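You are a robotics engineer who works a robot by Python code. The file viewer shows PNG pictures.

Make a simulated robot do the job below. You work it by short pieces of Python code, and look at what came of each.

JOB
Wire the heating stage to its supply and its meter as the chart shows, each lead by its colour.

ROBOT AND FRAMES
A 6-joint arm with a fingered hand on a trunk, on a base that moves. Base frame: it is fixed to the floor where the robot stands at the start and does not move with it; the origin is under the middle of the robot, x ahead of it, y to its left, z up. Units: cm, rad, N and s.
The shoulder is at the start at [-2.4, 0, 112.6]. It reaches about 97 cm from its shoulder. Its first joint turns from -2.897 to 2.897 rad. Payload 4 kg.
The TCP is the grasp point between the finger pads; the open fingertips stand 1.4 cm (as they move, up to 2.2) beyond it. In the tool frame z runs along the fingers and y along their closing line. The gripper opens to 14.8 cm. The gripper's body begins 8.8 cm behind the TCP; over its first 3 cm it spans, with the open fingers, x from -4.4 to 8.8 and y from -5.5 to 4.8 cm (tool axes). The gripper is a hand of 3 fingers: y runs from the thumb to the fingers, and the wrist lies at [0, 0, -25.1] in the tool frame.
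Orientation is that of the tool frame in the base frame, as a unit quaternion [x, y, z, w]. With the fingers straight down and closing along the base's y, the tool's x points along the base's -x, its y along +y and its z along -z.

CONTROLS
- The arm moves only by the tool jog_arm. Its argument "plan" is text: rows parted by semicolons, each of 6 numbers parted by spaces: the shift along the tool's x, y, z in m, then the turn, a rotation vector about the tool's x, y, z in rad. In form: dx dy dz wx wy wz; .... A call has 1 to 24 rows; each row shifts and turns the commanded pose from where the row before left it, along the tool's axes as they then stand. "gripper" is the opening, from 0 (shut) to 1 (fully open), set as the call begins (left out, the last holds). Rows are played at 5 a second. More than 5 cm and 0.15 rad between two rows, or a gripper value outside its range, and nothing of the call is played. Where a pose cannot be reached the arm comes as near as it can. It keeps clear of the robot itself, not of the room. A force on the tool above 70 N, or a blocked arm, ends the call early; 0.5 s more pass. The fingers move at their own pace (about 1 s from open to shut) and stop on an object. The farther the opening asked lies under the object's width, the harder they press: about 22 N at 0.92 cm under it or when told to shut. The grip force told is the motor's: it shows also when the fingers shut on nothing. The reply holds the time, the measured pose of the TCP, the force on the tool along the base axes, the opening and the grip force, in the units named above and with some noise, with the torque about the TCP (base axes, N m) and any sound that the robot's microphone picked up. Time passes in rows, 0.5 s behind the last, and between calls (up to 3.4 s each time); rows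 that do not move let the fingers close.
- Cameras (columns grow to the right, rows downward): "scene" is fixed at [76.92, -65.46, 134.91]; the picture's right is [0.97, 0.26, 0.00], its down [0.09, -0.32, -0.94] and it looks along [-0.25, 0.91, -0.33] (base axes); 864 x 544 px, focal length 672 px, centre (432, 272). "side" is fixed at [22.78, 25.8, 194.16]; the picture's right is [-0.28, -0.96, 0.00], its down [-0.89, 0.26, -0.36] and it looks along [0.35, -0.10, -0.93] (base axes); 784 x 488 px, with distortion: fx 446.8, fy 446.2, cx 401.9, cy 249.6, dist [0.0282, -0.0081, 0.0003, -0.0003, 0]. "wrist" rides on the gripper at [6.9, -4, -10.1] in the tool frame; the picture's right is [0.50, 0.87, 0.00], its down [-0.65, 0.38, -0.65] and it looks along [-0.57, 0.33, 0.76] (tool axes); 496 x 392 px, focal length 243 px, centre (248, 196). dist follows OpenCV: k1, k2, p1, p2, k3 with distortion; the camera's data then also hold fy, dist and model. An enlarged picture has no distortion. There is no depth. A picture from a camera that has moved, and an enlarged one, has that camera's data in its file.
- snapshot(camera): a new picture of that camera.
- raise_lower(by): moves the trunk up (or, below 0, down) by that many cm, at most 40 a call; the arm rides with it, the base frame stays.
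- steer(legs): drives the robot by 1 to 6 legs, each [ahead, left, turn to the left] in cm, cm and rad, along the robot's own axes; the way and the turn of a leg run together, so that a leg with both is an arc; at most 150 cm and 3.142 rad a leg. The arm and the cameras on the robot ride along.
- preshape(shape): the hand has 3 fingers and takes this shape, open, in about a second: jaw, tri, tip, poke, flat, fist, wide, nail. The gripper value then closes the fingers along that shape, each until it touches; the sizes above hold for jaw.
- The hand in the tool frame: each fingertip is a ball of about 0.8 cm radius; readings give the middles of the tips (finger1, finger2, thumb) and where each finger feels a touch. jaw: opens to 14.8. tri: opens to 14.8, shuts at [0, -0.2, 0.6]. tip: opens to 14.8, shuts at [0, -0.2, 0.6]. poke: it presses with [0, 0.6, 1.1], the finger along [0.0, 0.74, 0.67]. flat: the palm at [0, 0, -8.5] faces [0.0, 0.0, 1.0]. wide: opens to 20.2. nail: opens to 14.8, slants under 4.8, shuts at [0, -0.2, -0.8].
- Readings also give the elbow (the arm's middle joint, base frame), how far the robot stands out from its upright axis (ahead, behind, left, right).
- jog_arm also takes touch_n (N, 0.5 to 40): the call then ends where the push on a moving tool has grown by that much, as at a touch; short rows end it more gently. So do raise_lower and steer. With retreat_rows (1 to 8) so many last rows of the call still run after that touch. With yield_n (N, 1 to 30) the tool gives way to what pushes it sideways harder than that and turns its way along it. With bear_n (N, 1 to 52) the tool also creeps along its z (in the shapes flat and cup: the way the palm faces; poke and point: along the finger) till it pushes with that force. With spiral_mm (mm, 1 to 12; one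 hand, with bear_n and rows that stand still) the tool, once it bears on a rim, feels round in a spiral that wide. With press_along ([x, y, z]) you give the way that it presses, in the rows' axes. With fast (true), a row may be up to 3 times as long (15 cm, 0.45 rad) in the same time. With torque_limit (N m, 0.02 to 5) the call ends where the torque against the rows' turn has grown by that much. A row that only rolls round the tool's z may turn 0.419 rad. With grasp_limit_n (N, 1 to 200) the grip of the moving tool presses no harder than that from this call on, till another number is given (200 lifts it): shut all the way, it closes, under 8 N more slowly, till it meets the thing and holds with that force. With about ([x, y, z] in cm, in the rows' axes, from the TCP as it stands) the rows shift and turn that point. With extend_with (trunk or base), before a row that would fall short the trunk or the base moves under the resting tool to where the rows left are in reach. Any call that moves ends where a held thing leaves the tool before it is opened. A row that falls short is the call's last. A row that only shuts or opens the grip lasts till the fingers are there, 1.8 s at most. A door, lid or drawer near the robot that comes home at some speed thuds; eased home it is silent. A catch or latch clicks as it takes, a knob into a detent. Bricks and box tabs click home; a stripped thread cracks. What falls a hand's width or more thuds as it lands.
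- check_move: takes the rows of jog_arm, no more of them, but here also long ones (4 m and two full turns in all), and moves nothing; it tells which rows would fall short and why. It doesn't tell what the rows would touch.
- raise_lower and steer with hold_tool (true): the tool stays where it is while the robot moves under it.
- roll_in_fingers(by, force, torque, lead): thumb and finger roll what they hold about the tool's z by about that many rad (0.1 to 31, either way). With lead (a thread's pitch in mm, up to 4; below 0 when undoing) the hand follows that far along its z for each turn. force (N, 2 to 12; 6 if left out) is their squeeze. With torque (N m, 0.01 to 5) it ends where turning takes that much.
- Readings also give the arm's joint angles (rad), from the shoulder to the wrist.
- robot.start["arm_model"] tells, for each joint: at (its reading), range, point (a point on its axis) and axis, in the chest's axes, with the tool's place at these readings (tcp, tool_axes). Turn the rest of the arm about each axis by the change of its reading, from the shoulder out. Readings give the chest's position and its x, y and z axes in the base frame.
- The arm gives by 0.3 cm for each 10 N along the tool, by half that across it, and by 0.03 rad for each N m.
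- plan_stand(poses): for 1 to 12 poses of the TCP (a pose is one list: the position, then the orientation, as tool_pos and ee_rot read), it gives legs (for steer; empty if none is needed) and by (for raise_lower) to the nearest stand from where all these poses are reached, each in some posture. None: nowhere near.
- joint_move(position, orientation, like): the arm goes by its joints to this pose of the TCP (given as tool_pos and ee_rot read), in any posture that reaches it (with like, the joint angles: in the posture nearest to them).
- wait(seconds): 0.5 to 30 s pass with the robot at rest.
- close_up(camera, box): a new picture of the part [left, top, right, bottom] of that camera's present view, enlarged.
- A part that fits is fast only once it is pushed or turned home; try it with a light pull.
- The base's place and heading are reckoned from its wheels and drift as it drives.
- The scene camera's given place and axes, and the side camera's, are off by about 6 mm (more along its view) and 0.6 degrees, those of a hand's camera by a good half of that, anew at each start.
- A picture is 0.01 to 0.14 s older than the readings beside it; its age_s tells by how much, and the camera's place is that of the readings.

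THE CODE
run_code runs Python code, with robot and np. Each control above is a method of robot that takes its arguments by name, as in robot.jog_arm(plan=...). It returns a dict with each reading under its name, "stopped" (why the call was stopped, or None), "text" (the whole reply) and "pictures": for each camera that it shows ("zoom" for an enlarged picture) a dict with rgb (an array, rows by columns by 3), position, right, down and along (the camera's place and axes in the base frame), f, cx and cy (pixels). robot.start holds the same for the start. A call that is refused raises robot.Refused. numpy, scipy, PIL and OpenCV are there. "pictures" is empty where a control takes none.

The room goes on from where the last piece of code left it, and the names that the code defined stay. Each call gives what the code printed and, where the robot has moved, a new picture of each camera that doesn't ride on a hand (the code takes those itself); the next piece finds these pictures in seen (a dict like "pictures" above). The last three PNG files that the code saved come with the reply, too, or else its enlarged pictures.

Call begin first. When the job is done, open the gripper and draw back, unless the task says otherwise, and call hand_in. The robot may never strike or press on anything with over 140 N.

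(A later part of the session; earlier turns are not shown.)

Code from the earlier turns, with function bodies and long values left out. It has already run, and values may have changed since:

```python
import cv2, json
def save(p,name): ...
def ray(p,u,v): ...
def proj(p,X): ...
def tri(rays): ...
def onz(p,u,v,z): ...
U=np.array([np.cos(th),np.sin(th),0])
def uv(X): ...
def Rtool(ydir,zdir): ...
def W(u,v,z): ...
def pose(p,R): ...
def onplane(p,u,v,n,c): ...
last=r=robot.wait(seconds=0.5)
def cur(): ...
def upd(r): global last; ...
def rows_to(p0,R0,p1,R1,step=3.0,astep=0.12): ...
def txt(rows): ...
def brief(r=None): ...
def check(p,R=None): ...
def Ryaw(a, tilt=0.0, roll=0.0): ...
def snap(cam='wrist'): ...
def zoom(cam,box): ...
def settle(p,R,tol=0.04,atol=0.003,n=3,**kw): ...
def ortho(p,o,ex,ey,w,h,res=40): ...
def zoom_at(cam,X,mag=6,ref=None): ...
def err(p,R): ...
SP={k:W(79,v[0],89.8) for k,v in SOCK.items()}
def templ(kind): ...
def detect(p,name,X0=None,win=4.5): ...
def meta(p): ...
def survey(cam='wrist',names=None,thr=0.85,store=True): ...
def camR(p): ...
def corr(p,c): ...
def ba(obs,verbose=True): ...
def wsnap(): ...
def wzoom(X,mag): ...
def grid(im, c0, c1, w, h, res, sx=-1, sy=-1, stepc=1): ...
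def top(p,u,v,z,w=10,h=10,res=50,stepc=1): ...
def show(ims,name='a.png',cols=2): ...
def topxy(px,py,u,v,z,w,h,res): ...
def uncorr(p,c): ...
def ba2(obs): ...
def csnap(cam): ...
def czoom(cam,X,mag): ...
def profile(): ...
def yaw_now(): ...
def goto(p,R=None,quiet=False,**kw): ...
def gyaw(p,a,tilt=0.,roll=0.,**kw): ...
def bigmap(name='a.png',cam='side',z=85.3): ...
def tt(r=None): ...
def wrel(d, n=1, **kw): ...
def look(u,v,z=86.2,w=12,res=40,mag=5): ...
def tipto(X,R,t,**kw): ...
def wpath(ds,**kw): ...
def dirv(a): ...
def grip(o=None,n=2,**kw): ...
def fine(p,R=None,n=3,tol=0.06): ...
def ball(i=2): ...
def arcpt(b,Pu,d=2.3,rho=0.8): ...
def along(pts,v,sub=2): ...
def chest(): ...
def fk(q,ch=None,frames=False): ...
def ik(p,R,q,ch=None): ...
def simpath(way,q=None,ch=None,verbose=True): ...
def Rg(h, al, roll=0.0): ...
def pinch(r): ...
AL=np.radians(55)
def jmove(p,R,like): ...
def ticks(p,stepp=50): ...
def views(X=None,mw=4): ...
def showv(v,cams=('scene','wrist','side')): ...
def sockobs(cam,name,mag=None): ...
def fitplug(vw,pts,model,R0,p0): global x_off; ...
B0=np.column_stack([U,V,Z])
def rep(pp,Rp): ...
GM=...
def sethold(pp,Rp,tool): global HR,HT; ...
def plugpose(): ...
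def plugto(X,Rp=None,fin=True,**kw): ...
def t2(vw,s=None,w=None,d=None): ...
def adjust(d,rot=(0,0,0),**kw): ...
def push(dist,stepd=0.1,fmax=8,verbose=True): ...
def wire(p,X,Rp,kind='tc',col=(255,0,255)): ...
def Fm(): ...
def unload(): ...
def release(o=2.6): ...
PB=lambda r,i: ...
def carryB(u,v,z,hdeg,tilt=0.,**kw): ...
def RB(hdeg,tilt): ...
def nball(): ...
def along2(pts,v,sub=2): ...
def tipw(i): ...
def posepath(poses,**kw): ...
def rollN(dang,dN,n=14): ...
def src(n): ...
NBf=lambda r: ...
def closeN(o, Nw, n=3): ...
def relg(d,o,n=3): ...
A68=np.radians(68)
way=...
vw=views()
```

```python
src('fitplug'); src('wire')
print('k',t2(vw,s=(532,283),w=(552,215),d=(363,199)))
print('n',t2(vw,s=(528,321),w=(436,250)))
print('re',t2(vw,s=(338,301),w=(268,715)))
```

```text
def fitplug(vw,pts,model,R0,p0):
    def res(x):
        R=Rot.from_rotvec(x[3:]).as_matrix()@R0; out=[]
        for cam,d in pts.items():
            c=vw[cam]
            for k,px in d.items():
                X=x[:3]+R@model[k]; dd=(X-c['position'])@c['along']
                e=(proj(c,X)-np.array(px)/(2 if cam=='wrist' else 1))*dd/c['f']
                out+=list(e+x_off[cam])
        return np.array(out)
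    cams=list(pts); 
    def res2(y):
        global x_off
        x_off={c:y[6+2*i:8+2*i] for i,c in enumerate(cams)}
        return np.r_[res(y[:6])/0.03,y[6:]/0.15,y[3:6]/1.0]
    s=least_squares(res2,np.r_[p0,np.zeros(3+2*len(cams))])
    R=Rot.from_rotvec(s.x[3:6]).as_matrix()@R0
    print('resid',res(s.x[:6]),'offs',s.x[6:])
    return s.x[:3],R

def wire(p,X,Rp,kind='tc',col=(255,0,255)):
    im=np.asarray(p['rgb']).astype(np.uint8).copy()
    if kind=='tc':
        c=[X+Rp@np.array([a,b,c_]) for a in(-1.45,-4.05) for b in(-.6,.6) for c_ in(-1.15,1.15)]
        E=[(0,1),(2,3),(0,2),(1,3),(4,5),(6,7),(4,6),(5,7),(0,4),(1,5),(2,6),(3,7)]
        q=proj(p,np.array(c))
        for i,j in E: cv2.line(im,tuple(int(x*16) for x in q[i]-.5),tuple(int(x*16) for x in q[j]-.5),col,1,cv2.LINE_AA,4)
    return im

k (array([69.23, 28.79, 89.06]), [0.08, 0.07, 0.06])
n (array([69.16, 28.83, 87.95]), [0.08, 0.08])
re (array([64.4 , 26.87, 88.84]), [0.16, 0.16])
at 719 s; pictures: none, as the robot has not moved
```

```python
pts=dict(scene=dict(k=(531,283),n=(527,321),re=(338,301)),wrist=dict(k=(551,218),n=(435,252),re=(268,715),tl=(430,510),tr=(512,615)),side=dict(k=(364,200)))
pp,Rp=fitplug(vw,pts,GM,B0,W(75.2,-0.9,88.5)); rep(pp,Rp)
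sethold(pp,Rp,vw['tool'])
print('socket',uv(t2(vw,s=(693,276),d=(294,129))[0]))
```

```text
resid [-0.05 -0.01 -0.04 -0.05  0.08  0.05 -0.02  0.06 -0.    0.02  0.05 -0.05  0.   -0.07 -0.02  0.03 -0.    0.01] offs [ 0.33  0.25 -0.23  0.02  0.01 -0.15]
tip [74.79 -0.77 88.85] rot(u,v,z) deg [ 1.72  3.37 -0.77]
socket [79.46 -0.62 88.88]
at 719 s; pictures: none, as the robot has not moved
```

```python
k=t2(vw,s=(531,283),w=(551,218),d=(364,200))[0]; n=t2(vw,s=(527,321),w=(435,252))[0]
pp=(k+n)/2+0.2*U; rep(pp,Rp); sethold(pp,Rp,vw['tool'])
S=SP['TC']
plugto(S-2.0*U,B0,step=0.5,astep=0.03,fin=False)
plugto(S-0.8*U,B0,step=0.25,touch_n=4)
tt(); rep(*plugpose())
vw=views(S-1.5*U); showv(vw)
```

```text
tip [75.11 -0.86 88.51] rot(u,v,z) deg [ 1.72  3.37 -0.77]
uvz [73.33 -0.53 90.06] F(uvz) [ 0.56 -1.22 -0.8 ] open 1.76 ff 15.2 stop None
uvz [74.32 -0.35 90.2 ] F(uvz) [ 0.88 -0.49  0.3 ] open 1.75 ff 15.5 stop None
uvz [74.51 -0.47 90.12] F [ 0.37  0.6  -0.4 ] | wrist_torque: [0.01, 0.04, -0.03] | opening: 1.79 | finger_force: 14.8 | fingertips: [[0.74, 0.3, 0.4], [-1.08, 0.73, 0.27], [0.02, -1.27, 0.42]] | touch: [[0.29, 0.13, 0.48], [-0.77, 0.23, 0.39], [-0.13, -0.9, 0.39]]
tip [78.71 -0.69 88.77] rot(u,v,z) deg [ 0.21 -0.23 -0.05]
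at 725 s; pictures: scene, side, a.png, b.png, c.png
```

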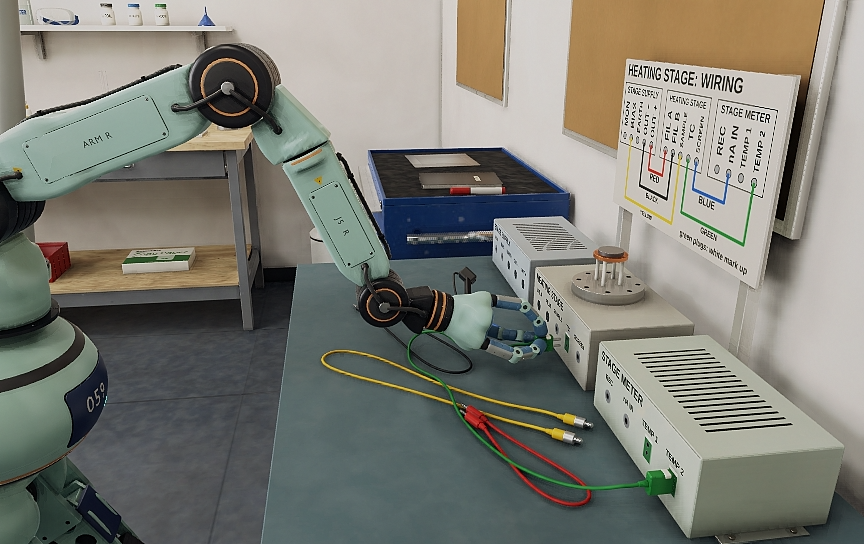

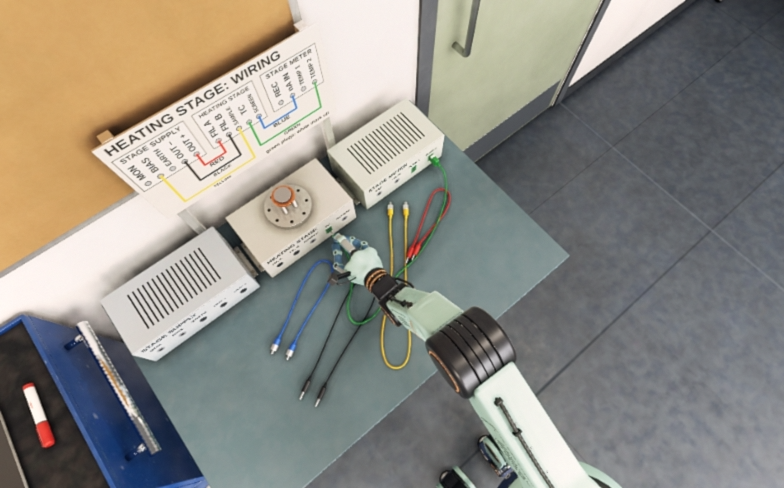

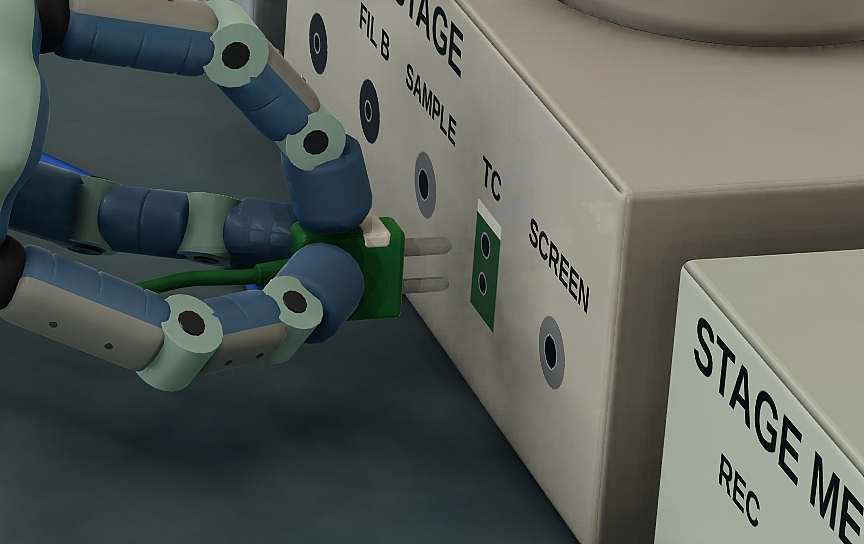

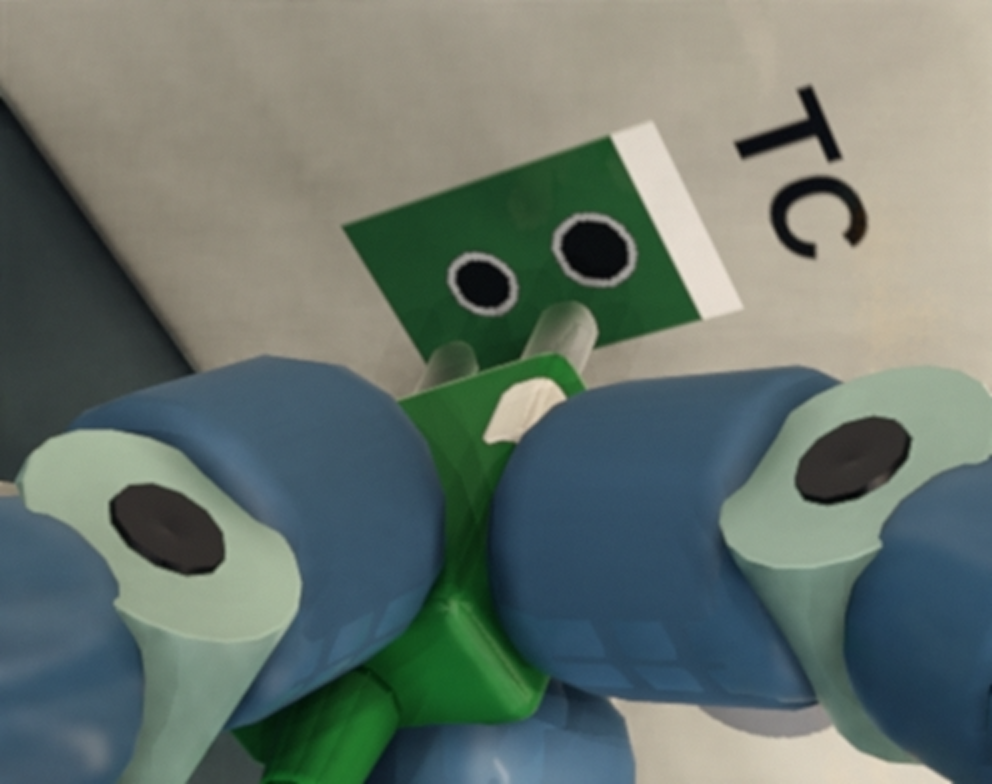

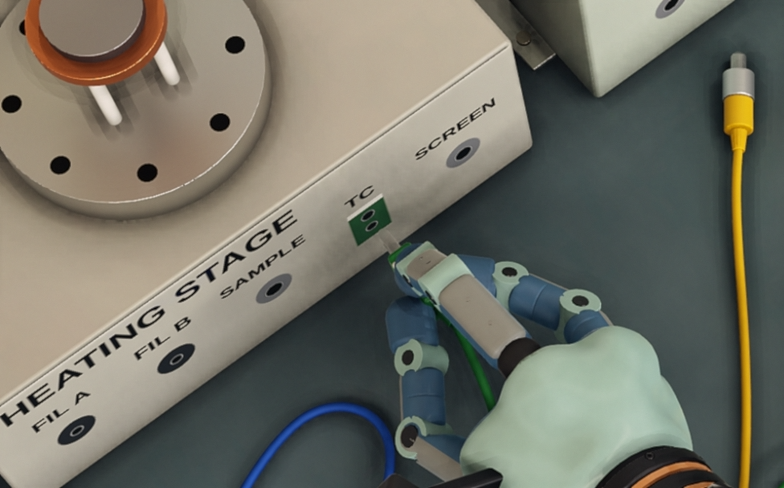

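```python
k=t2(vw,s=(447,246),w=(572,324))[0]; n=t2(vw,s=(445,284),w=(455,361))[0]
hk=t2(vw,s=(486,245),w=(595,250))[0]; hn=t2(vw,s=(483,284),w=(483,284))[0]
print(uv(k),uv(n),uv(hk),uv(hn)); print(uv(hk-k),uv(hn-n))
print('re',uv(t2(vw,s=(259,273),w=(300,790))[0]))
```

```text
[78.46 -0.5  89.43] [78.45 -0.52 88.31] [79.52 -0.48 89.36] [79.51 -0.48 88.24]
[ 1.06  0.02 -0.07] [ 1.06  0.04 -0.08]
re [73.42 -0.4  88.94]
at 725 s; pictures: none, as the robot has not moved
```

```python
adjust((0.5,0.02,-0.06))
F=push(1.6,0.1,6)
vw=views(S-1.5*U); showv(vw,cams=('scene','wrist'))
```

```text
uvz [74.93 -0.63 90.25] F(uvz) [ 0.24 -0.21  0.3 ] open 1.79 ff 15.8 stop None
[79.28 -0.51 88.72] F [-0.25  0.08 -0.05] ff 15.5  
[79.37 -0.6  88.74] F [ 0.25  0.18 -0.28] ff 15.3  
[79.57 -0.56 88.74] F [ 0.18 -0.06 -0.09] ff 15.3  
[79.49 -0.46 88.78] F [0.11 0.33 0.12] ff 15.2  
[79.71 -0.63 88.88] F [-0.06 -0.05 -0.05] ff 15.1  
[79.74 -0.76 88.87] F [-0.41  0.1  -0.46] ff 15.9  
[79.87 -0.77 88.82] F [-0.81  0.76 -0.63] ff 15.2  
[79.94 -0.65 88.98] F [-1.87  0.73 -0.26] ff 18.7  
[79.97 -0.74 88.99] F [-2.53  0.61 -0.22] ff 19.5  
[80.17 -0.73 88.96] F [-2.95 -0.45  0.24] ff 22.4  
[80.17 -0.73 88.91] F [-2.44  0.08  0.88] ff 21.7  
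[80.25 -0.58 88.71] F [-3.55 -0.39  1.08] ff 21.8  
[80.27 -0.65 88.89] F [-3.35 -0.08  0.95] ff 22.0  
[80.3  -0.67 88.93] F [-3.43  0.28  0.78] ff 22.2  
[80.5  -0.69 88.82] F [-5.59  0.32  1.21] ff 22.0  
[80.53 -0.65 88.81] F [-6.72  0.07  1.54] ff 21.4
at 749 s; pictures: scene, side, a.png, b.png
```

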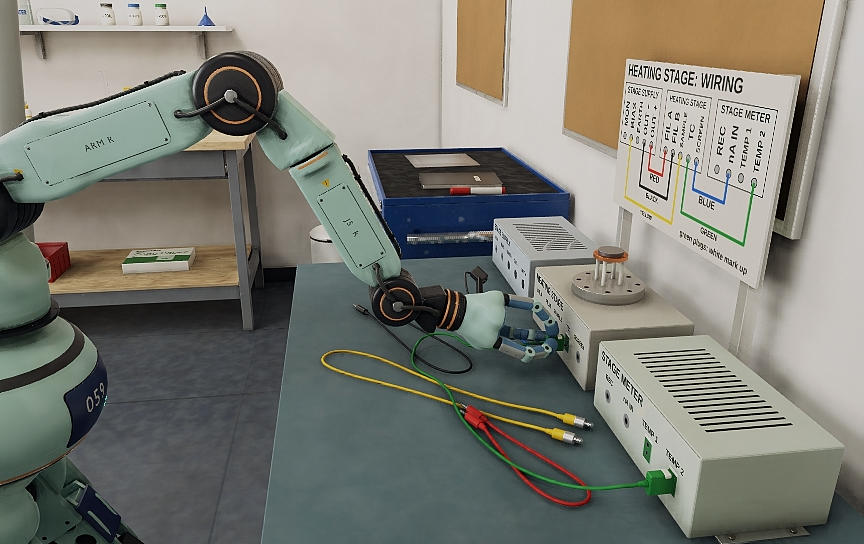

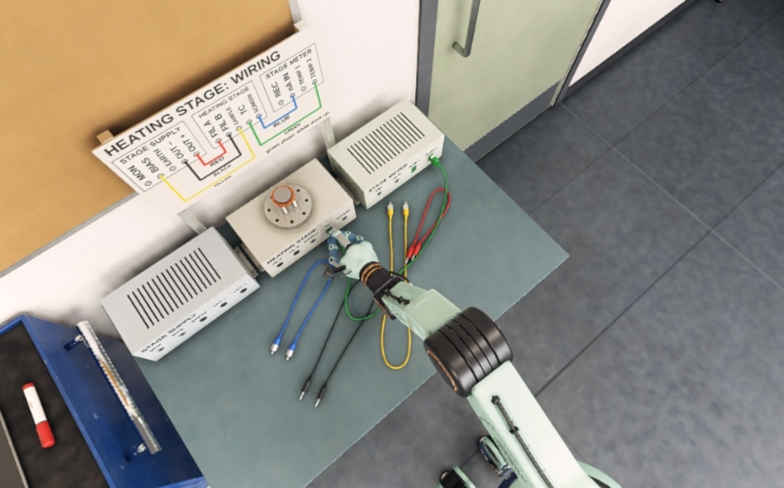

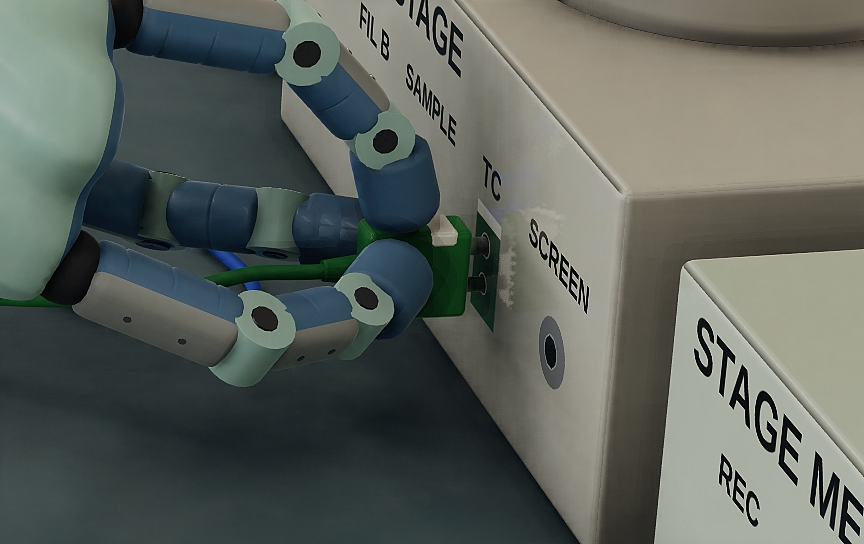

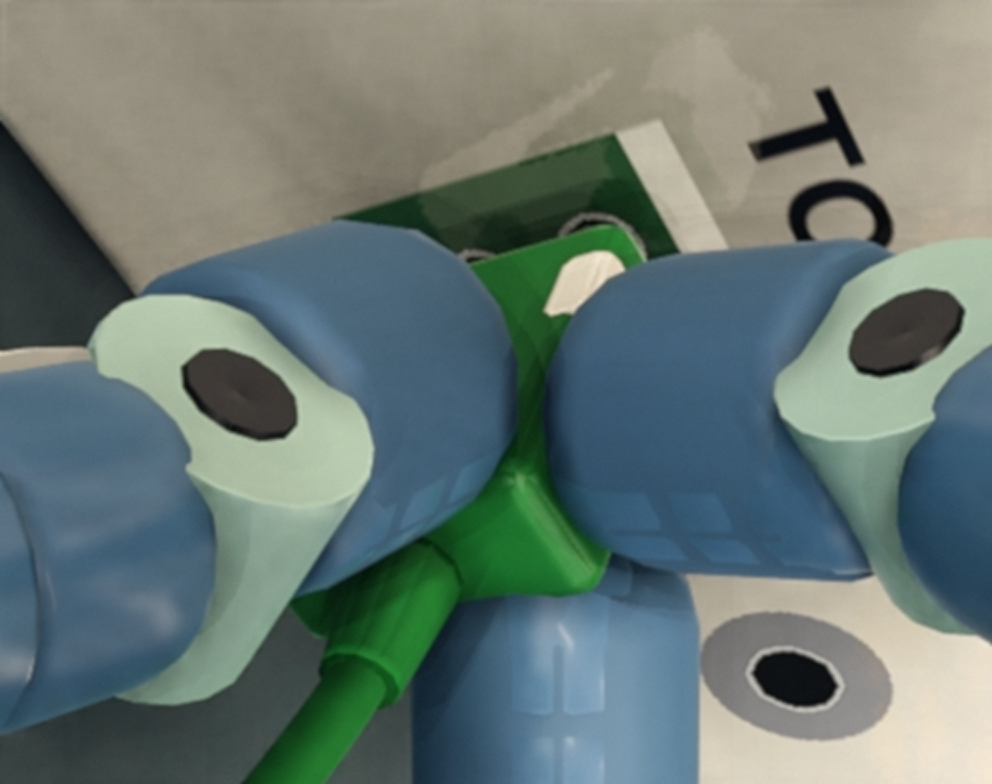

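```python
def push2(nmax,stepd=0.1,fmax=19,relief=0.02,stop_on_snap=True):
    F=np.zeros(3); heard=False
    for i in range(nmax):
        p,R=cur(); d=W(stepd,np.clip(F[1]*relief,-0.06,0.06),np.clip(F[2]*relief,-0.06,0.06))
        r=upd(robot.jog_arm(plan=txt([np.r_[R.T@d/100,0,0,0],np.zeros(6),np.zeros(6),np.zeros(6)])))
        F=uv(np.array(r.get('mean force',r['force'])))
        snd=[l for l in r['text'].split('\n') if any(w in l.lower() for w in('click','sound','heard','snap','thud'))]
        print(uv(plugpose()[0]),'F',F,'ff',r['finger_force'],snd or '',r['stopped'] or '')
        heard|=bool(snd)
        if -F[0]>fmax or r['stopped'] or (snd and stop_on_snap): break
    return F,heard
push2(14,0.1,17)
vw=views(S-1.5*U); showv(vw,cams=('scene','wrist'))
```

```text
[80.55 -0.73 89.13] F [-7.19 -0.53  0.7 ] ff 22.2  
[80.55 -0.73 89.13] F [-7.76 -0.32  1.08] ff 22.4  
[80.61 -0.72 89.11] F [-9.23 -1.05  1.3 ] ff 22.0  
[80.71 -0.75 89.03] F [-10.44   0.32   1.3 ] ff 21.9  
[80.72 -0.73 89.02] F [-11.51   0.06   1.85] ff 21.6  
[80.88 -0.86 89.08] F [-13.12  -0.27   2.35] ff 22.0  
[80.82 -0.8  88.94] F [-14.81   1.34   2.12] ff 21.6  
[80.85 -0.8  88.98] F [-15.74   0.56   1.18] ff 22.1  
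[80.98 -0.67 89.11] F [-17.54   0.87   0.85] ff 22.3
at 761 s; pictures: scene, side, a.png, b.png
```

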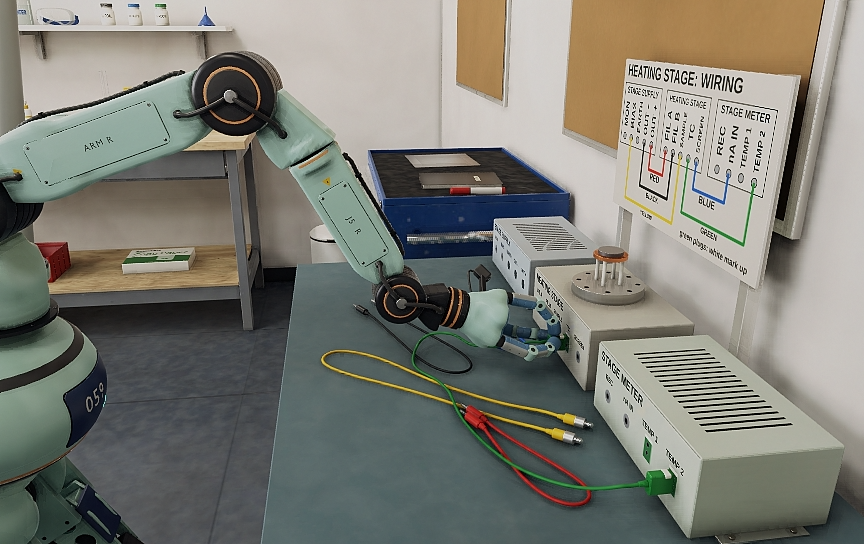

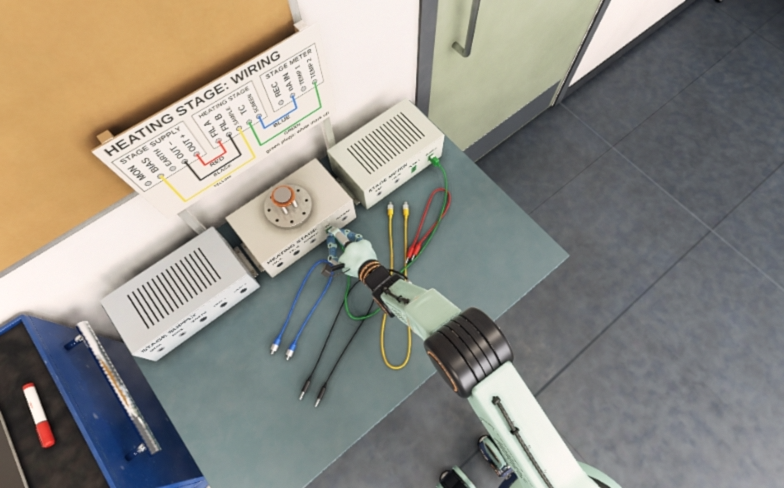

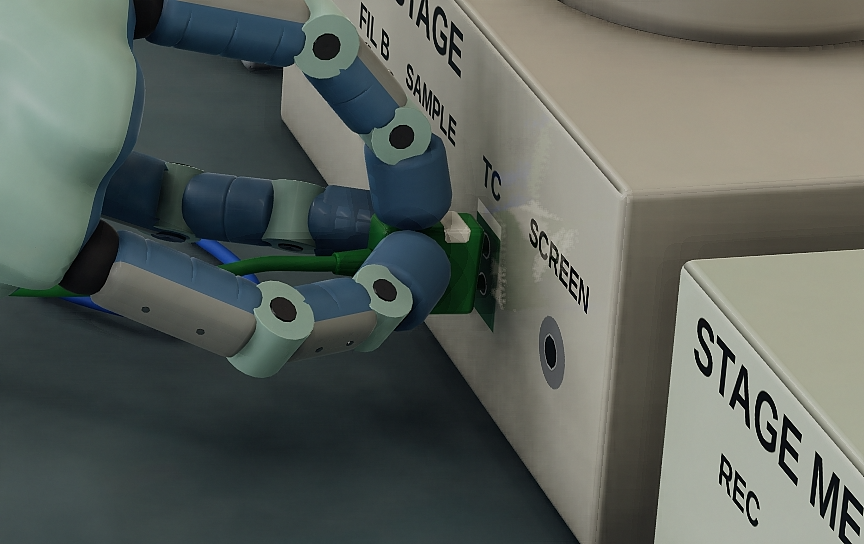

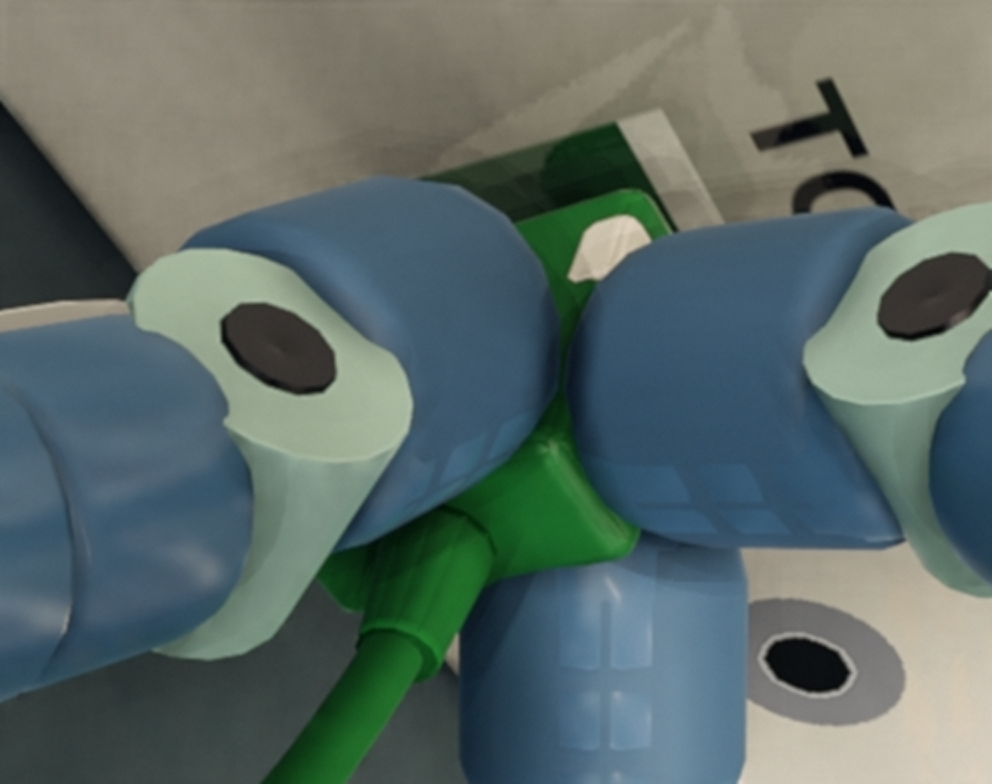

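```python
r=wrel((0,0,-0.15),2); print(Fm()); tt(r)
push2(6,0.1,22,relief=0.0)
vw=views(S-1.5*U); showv(vw,cams=('scene','wrist'))
```

```text
[-16.24   0.59   1.74]
uvz [76.79 -0.44 90.48] F [-17.38   0.83   1.9 ] | wrist_torque: [-0.01, 0.15, 0.03] | opening: 1.83 | finger_force: 22.3 | fingertips: [[0.58, 0.25, 0.08], [-0.96, 0.58, 0.29], [0.0, -1.36, 0.33]] | touch: [[0.14, -0.08, 0.43], [-0.77, 0.15, 0.26], [-0.24, -0.85, 0.3]]
[81.03 -0.65 89.09] F [-17.66   0.44   1.83] ff 22.5  
[81.05 -0.63 89.09] F [-18.49   0.73   2.2 ] ff 21.9  
[81.21 -0.86 88.98] F [-17.06   1.13   3.01] ff 21.8 ['heard: snap']
at 765 s; pictures: scene, side, a.png, b.png
```

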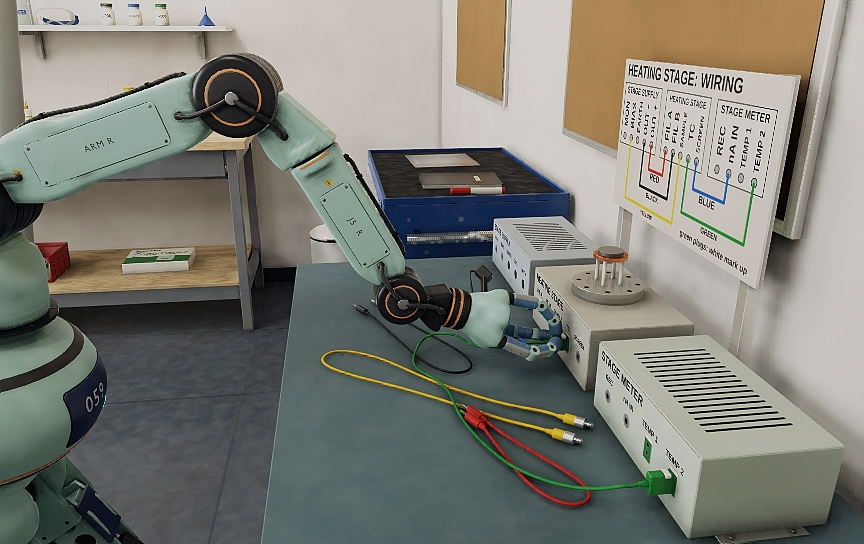

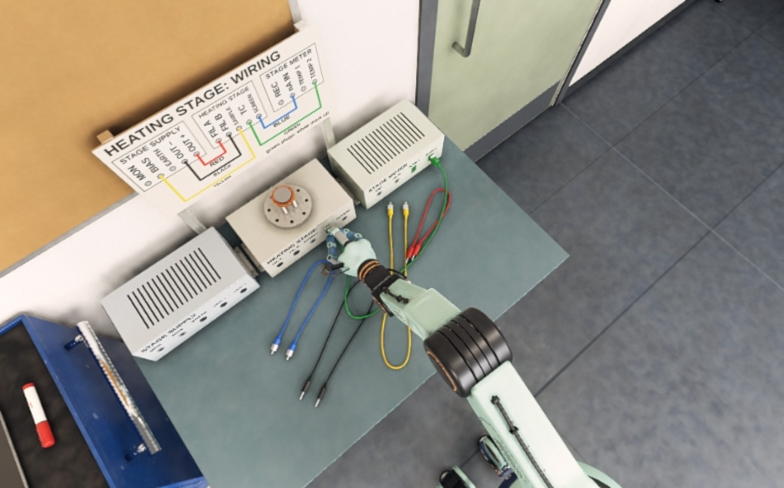

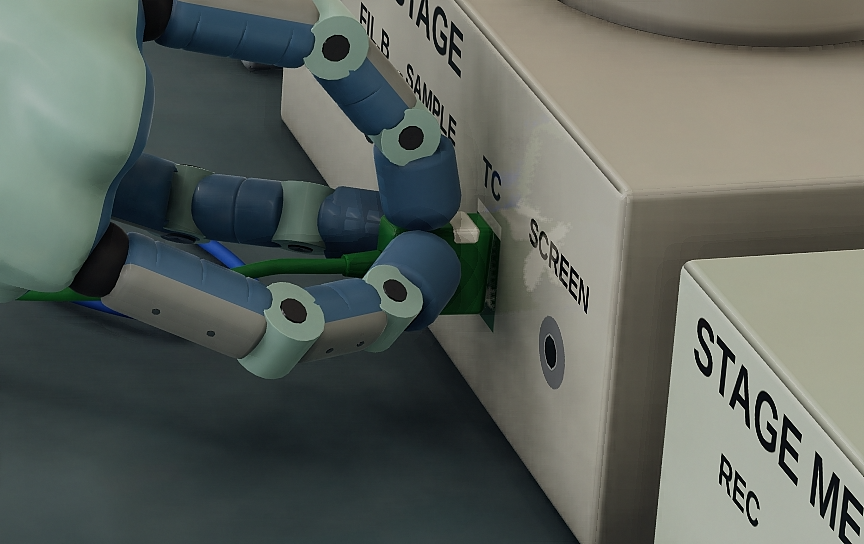

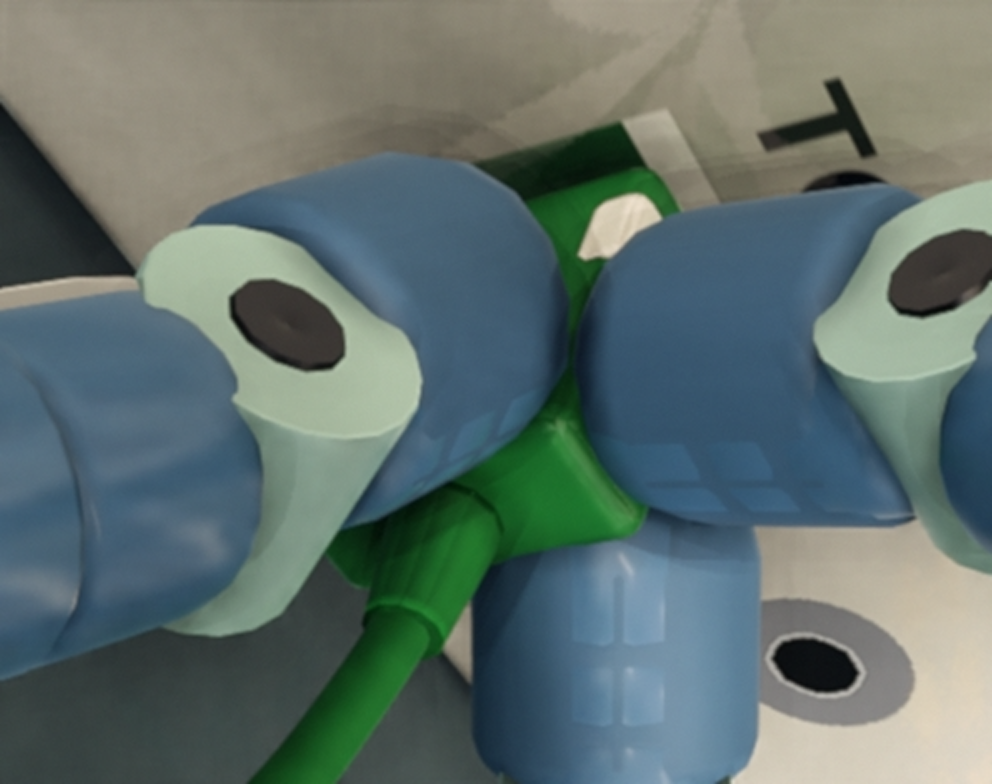

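```python
push2(2,0.1,22,relief=0.0)
release(3.4)
tt()
a=czoom('scene',SP['TC']-1.5*U,6); b=czoom('scene',SP['TEMP2']-1.5*U,6)
def crop(p,X,w=220,h=160,k=2):
    q=proj(p,X); im=np.asarray(p['rgb']).astype(np.uint8); x0=int(max(0,q[0]-w)); y0=int(max(0,q[1]-h))
    return cv2.resize(im[y0:y0+2*h,x0:x0+2*w],None,fx=k,fy=k,interpolation=cv2.INTER_CUBIC)
a2=dict(a,rgb=wire(a,SP['TC']+1.45*U,B0)); b2=dict(b,rgb=wire(b,SP['TEMP2']+1.45*U,B0))
show([crop(a,SP['TC']-1.2*U,110,90,3),crop(a2,SP['TC']-1.2*U,110,90,3),crop(b,SP['TEMP2']-1.2*U,110,90,3)[:540,:660],crop(b2,SP['TEMP2']-1.2*U,110,90,3)],'b.png')
bigmap('a.png')
```

```text
[81.21 -0.86 88.98] F [-16.31   2.15   2.1 ] ff 22.2  
[81.23 -0.86 89.  ] F [-18.29   0.61   1.92] ff 22.1  
unloaded [-1.   -1.72 -0.71]
uvz [76.48 -0.48 90.34] F [ 0.31 -0.   -0.03] | wrist_torque: [0.01, -0.01, -0.01] | opening: 3.39 | finger_force: 0.1 | fingertips: [[2.11, 1.19, 0.44], [-2.2, 1.22, 0.51], [-0.03, -2.52, 0.56]]
uvz [71.11 -0.58 97.66] F [-0.46  0.2   0.2 ] | wrist_torque: [0.01, -0.03, 0.05] | opening: 3.41 | finger_force: 0.1 | fingertips: [[2.11, 1.19, 0.44], [-2.2, 1.22, 0.51], [-0.03, -2.52, 0.56]]
at 779 s; pictures: scene, side, b.png, a.png
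```

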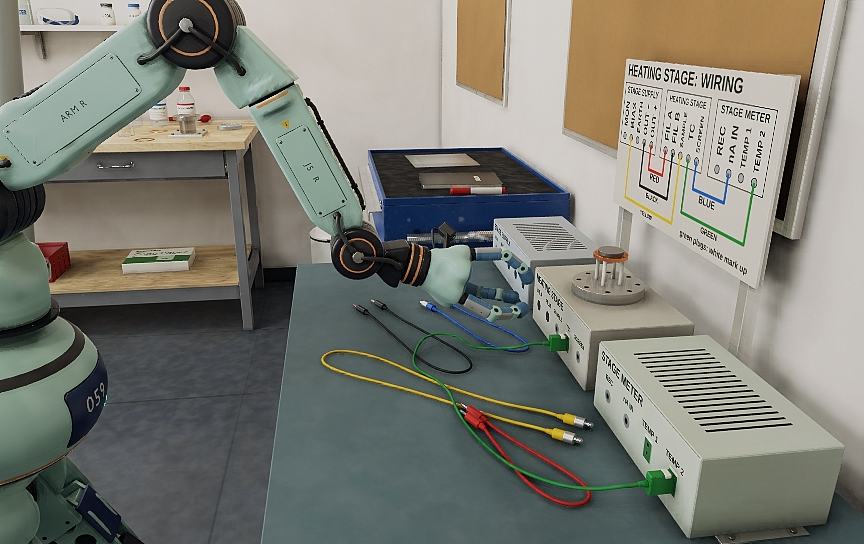

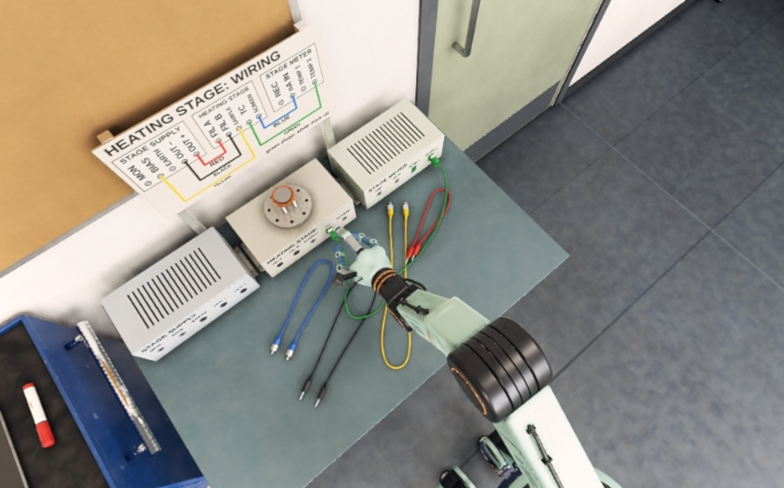

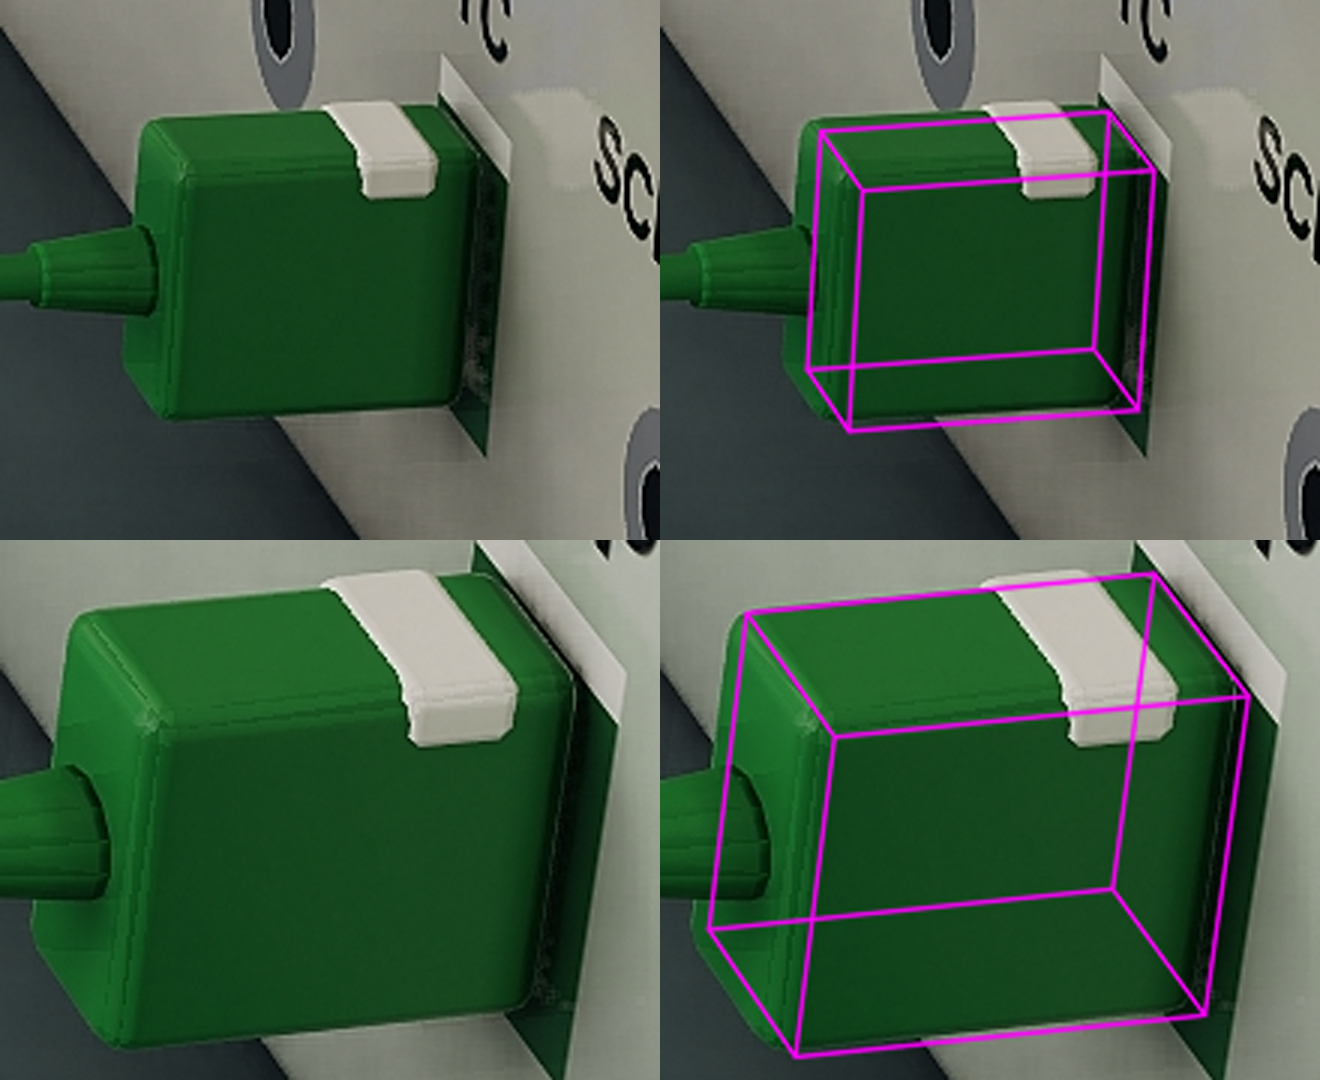

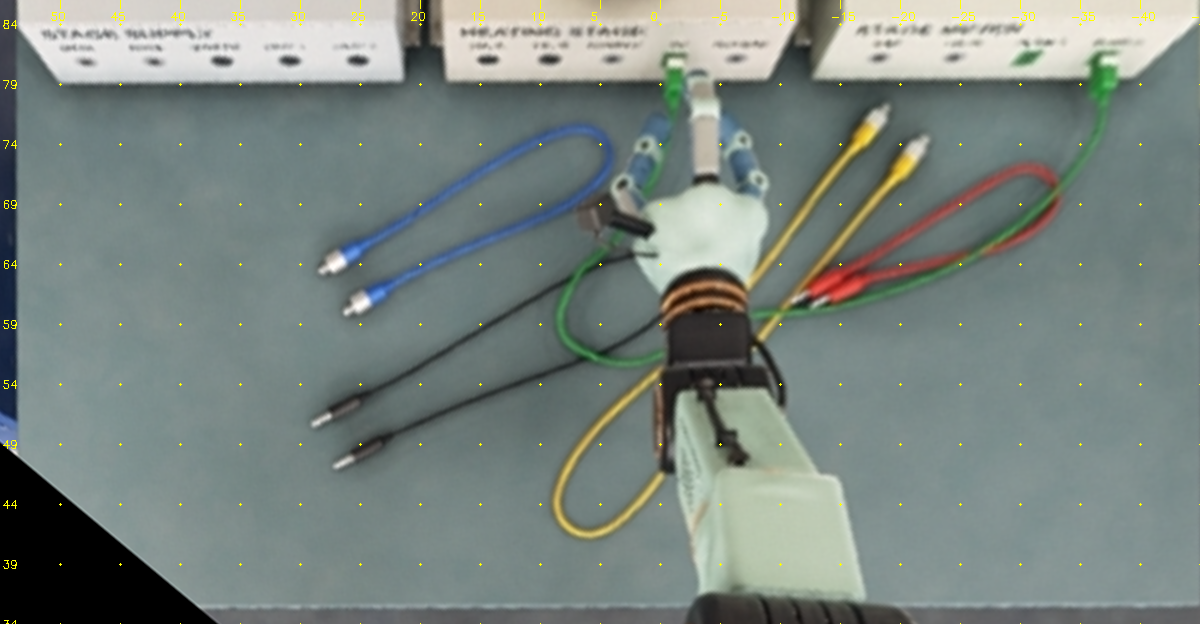

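```python
R=Rg(0,A68)
tipto(W(73.5,-0.5,92),R,pinch(1.3),step=1.5)
tipto(W(75.3,-0.5,88.85),R,pinch(1.3),step=0.5,touch_n=3)
tt()
grip(2.2,2); grip(1.5,2); grip(1.0,2); tt(); print([tipw(i) for i in range(3)])
vw=views(SP['TC']-2.5*U); showv(vw,cams=('scene','wrist'))
```

```text
uvz [73.15 -0.28 92.75] F(uvz) [-0.09  0.8   0.6 ] open 3.41 ff 0.0 stop None
uvz [75.04 -0.53 89.65] F(uvz) [ 0.39  0.92 -0.1 ] open 3.41 ff 0.0 stop None
uvz [75.04 -0.53 89.65] F [ 0.39  0.92 -0.1 ] | wrist_torque: [0.01, 0.0, 0.0] | opening: 3.41 | finger_force: 0.0 | fingertips: [[2.11, 1.19, 0.44], [-2.2, 1.22, 0.51], [-0.03, -2.52, 0.56]]
uvz [74.89 -0.55 89.71] F [-1.86  0.22  2.79] | wrist_torque: [0.03, -0.03, -0.01] | opening: 1.05 | finger_force: 3.1 | fingertips: [[1.02, 0.6, 0.5], [-0.68, 0.38, 0.31], [0.02, -1.05, 0.42]] | touch: [[0.8, 0.62, 1.41], [-0.57, -0.12, 0.88], -]
[array([75.8 , -0.57, 90.62]), array([75.03, -1.22, 89.22]), array([75.09,  0.37, 89.09])]
at 785 s; pictures: scene, side, a.png, b.png
```

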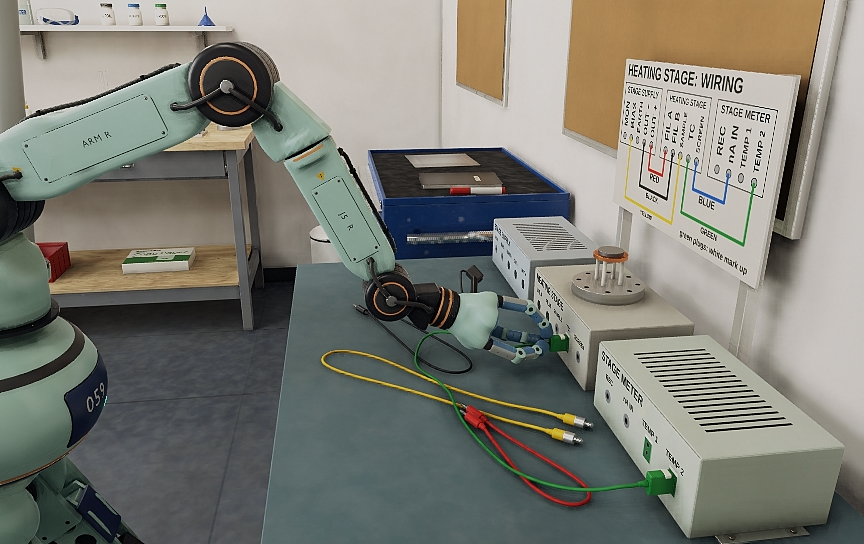

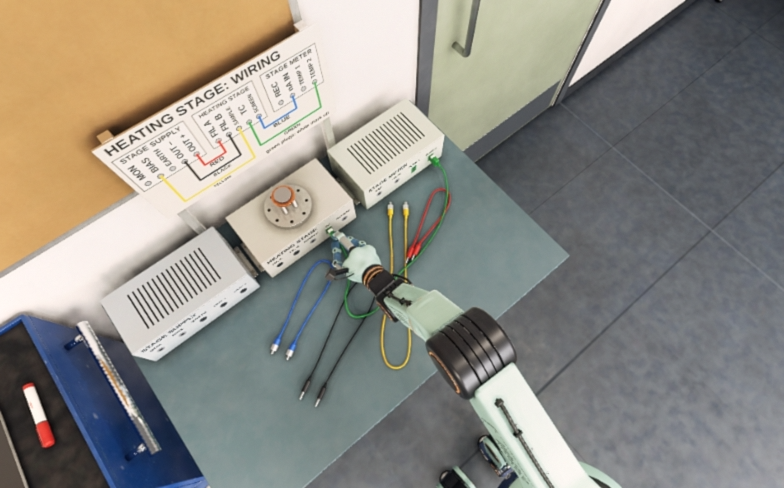

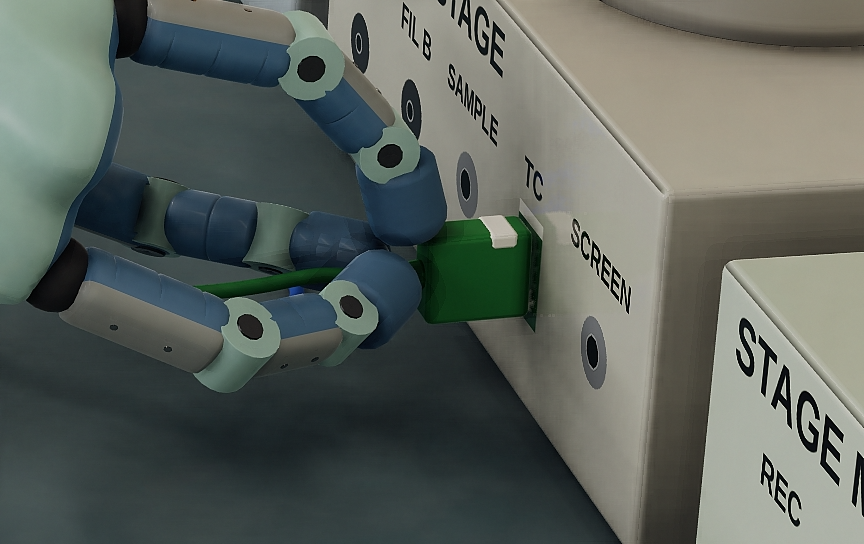

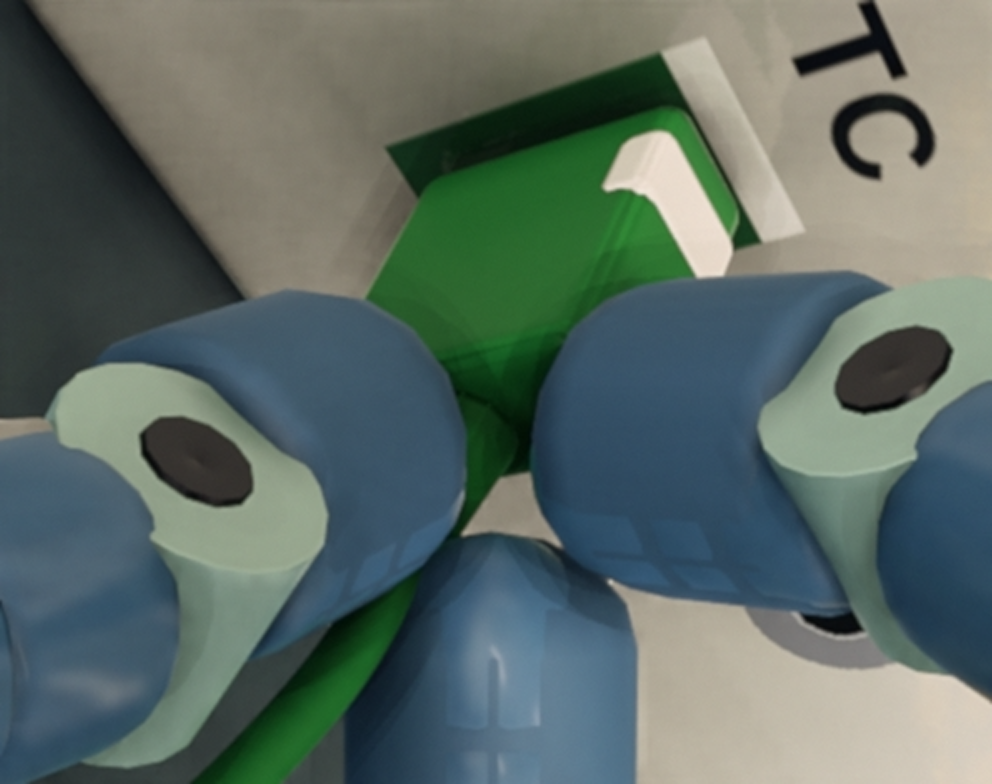

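```python
wrel((0.2,0,0.2),2)
push2(22,0.12,26,relief=0.01,stop_on_snap=False); tt(); print([tipw(i) for i in range(3)])
vw=views(SP['TC']-2.5*U); showv(vw,cams=('scene','wrist'))
```

```text
[79.32 -0.83 88.35] F [-3.08  0.96  1.46] ff 0.9  
[79.33 -0.84 88.35] F [-4.02  0.89  2.34] ff 0.4  
[79.45 -0.77 88.4 ] F [-5.8  -0.13  3.66] ff 0.5  
[79.63 -0.74 88.4 ] F [-6.02 -0.15  3.73] ff 0.7  
[79.7 -0.7 88.4] F [-3.38  0.17  1.38] ff 0.2  
[79.72 -0.72 88.38] F [-4.61  0.41  1.81] ff 0.3  
[79.87 -0.76 88.53] F [-6.29  0.22  0.9 ] ff 0.0  
[79.91 -0.77 88.51] F [-9.02  1.3   1.7 ] ff 0.3  
[80.04 -0.86 88.41] F [-10.47   1.67   2.63] ff 0.3  
[80.03 -0.7  88.45] F [-10.08   0.62   1.65] ff 0.2  
[80.05 -0.72 88.47] F [-11.12   1.24   1.41] ff 0.5  
[80.09 -0.8  88.5 ] F [-13.59   2.13   1.2 ] ff 1.0  
[80.11 -0.8  88.54] F [-15.68   0.39   1.13] ff 0.5  
[80.13 -0.79 88.5 ] F [-18.16   1.1    2.17] ff 0.3  
[80.14 -0.78 88.5 ] F [-18.57   0.64   1.43] ff 0.3  
[81.19 -0.65 88.54] F [-3.7   0.76  1.02] ff 0.8  
[81.23 -0.68 88.54] F [-3.42  1.41  0.48] ff 0.1  
[81.26 -0.64 88.44] F [-3.56  0.89  0.55] ff 0.2  
[81.26 -0.64 88.44] F [-4.    1.01  0.11] ff 0.1  
[81.47 -0.7  88.53] F [-3.81  0.15  0.67] ff 0.3  
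[81.58 -0.6  88.43] F [-3.45 -1.    0.56] ff 0.1  
[81.62 -0.62 88.43] F [-3.56  0.06  0.51] ff 0.8  
uvz [77.51 -0.37 90.05] F [-3.56  0.06  0.51] | wrist_torque: [-0.03, -0.02, -0.02] | opening: 0.9 | finger_force: 0.8 | fingertips: [[1.18, 0.55, 0.57], [-1.2, 0.78, 0.7], [-0.03, -1.31, 0.59]] | touch: [[0.5, 0.26, 0.84], [-0.92, 0.28, 0.66], [-0.27, -0.78, 0.66]]
[array([78.53, -0.27, 91.03]), array([77.91, -1.64, 89.17]), array([77.8 ,  0.75, 89.2 ])]
at 806 s; pictures: scene, side, a.png, b.png
```

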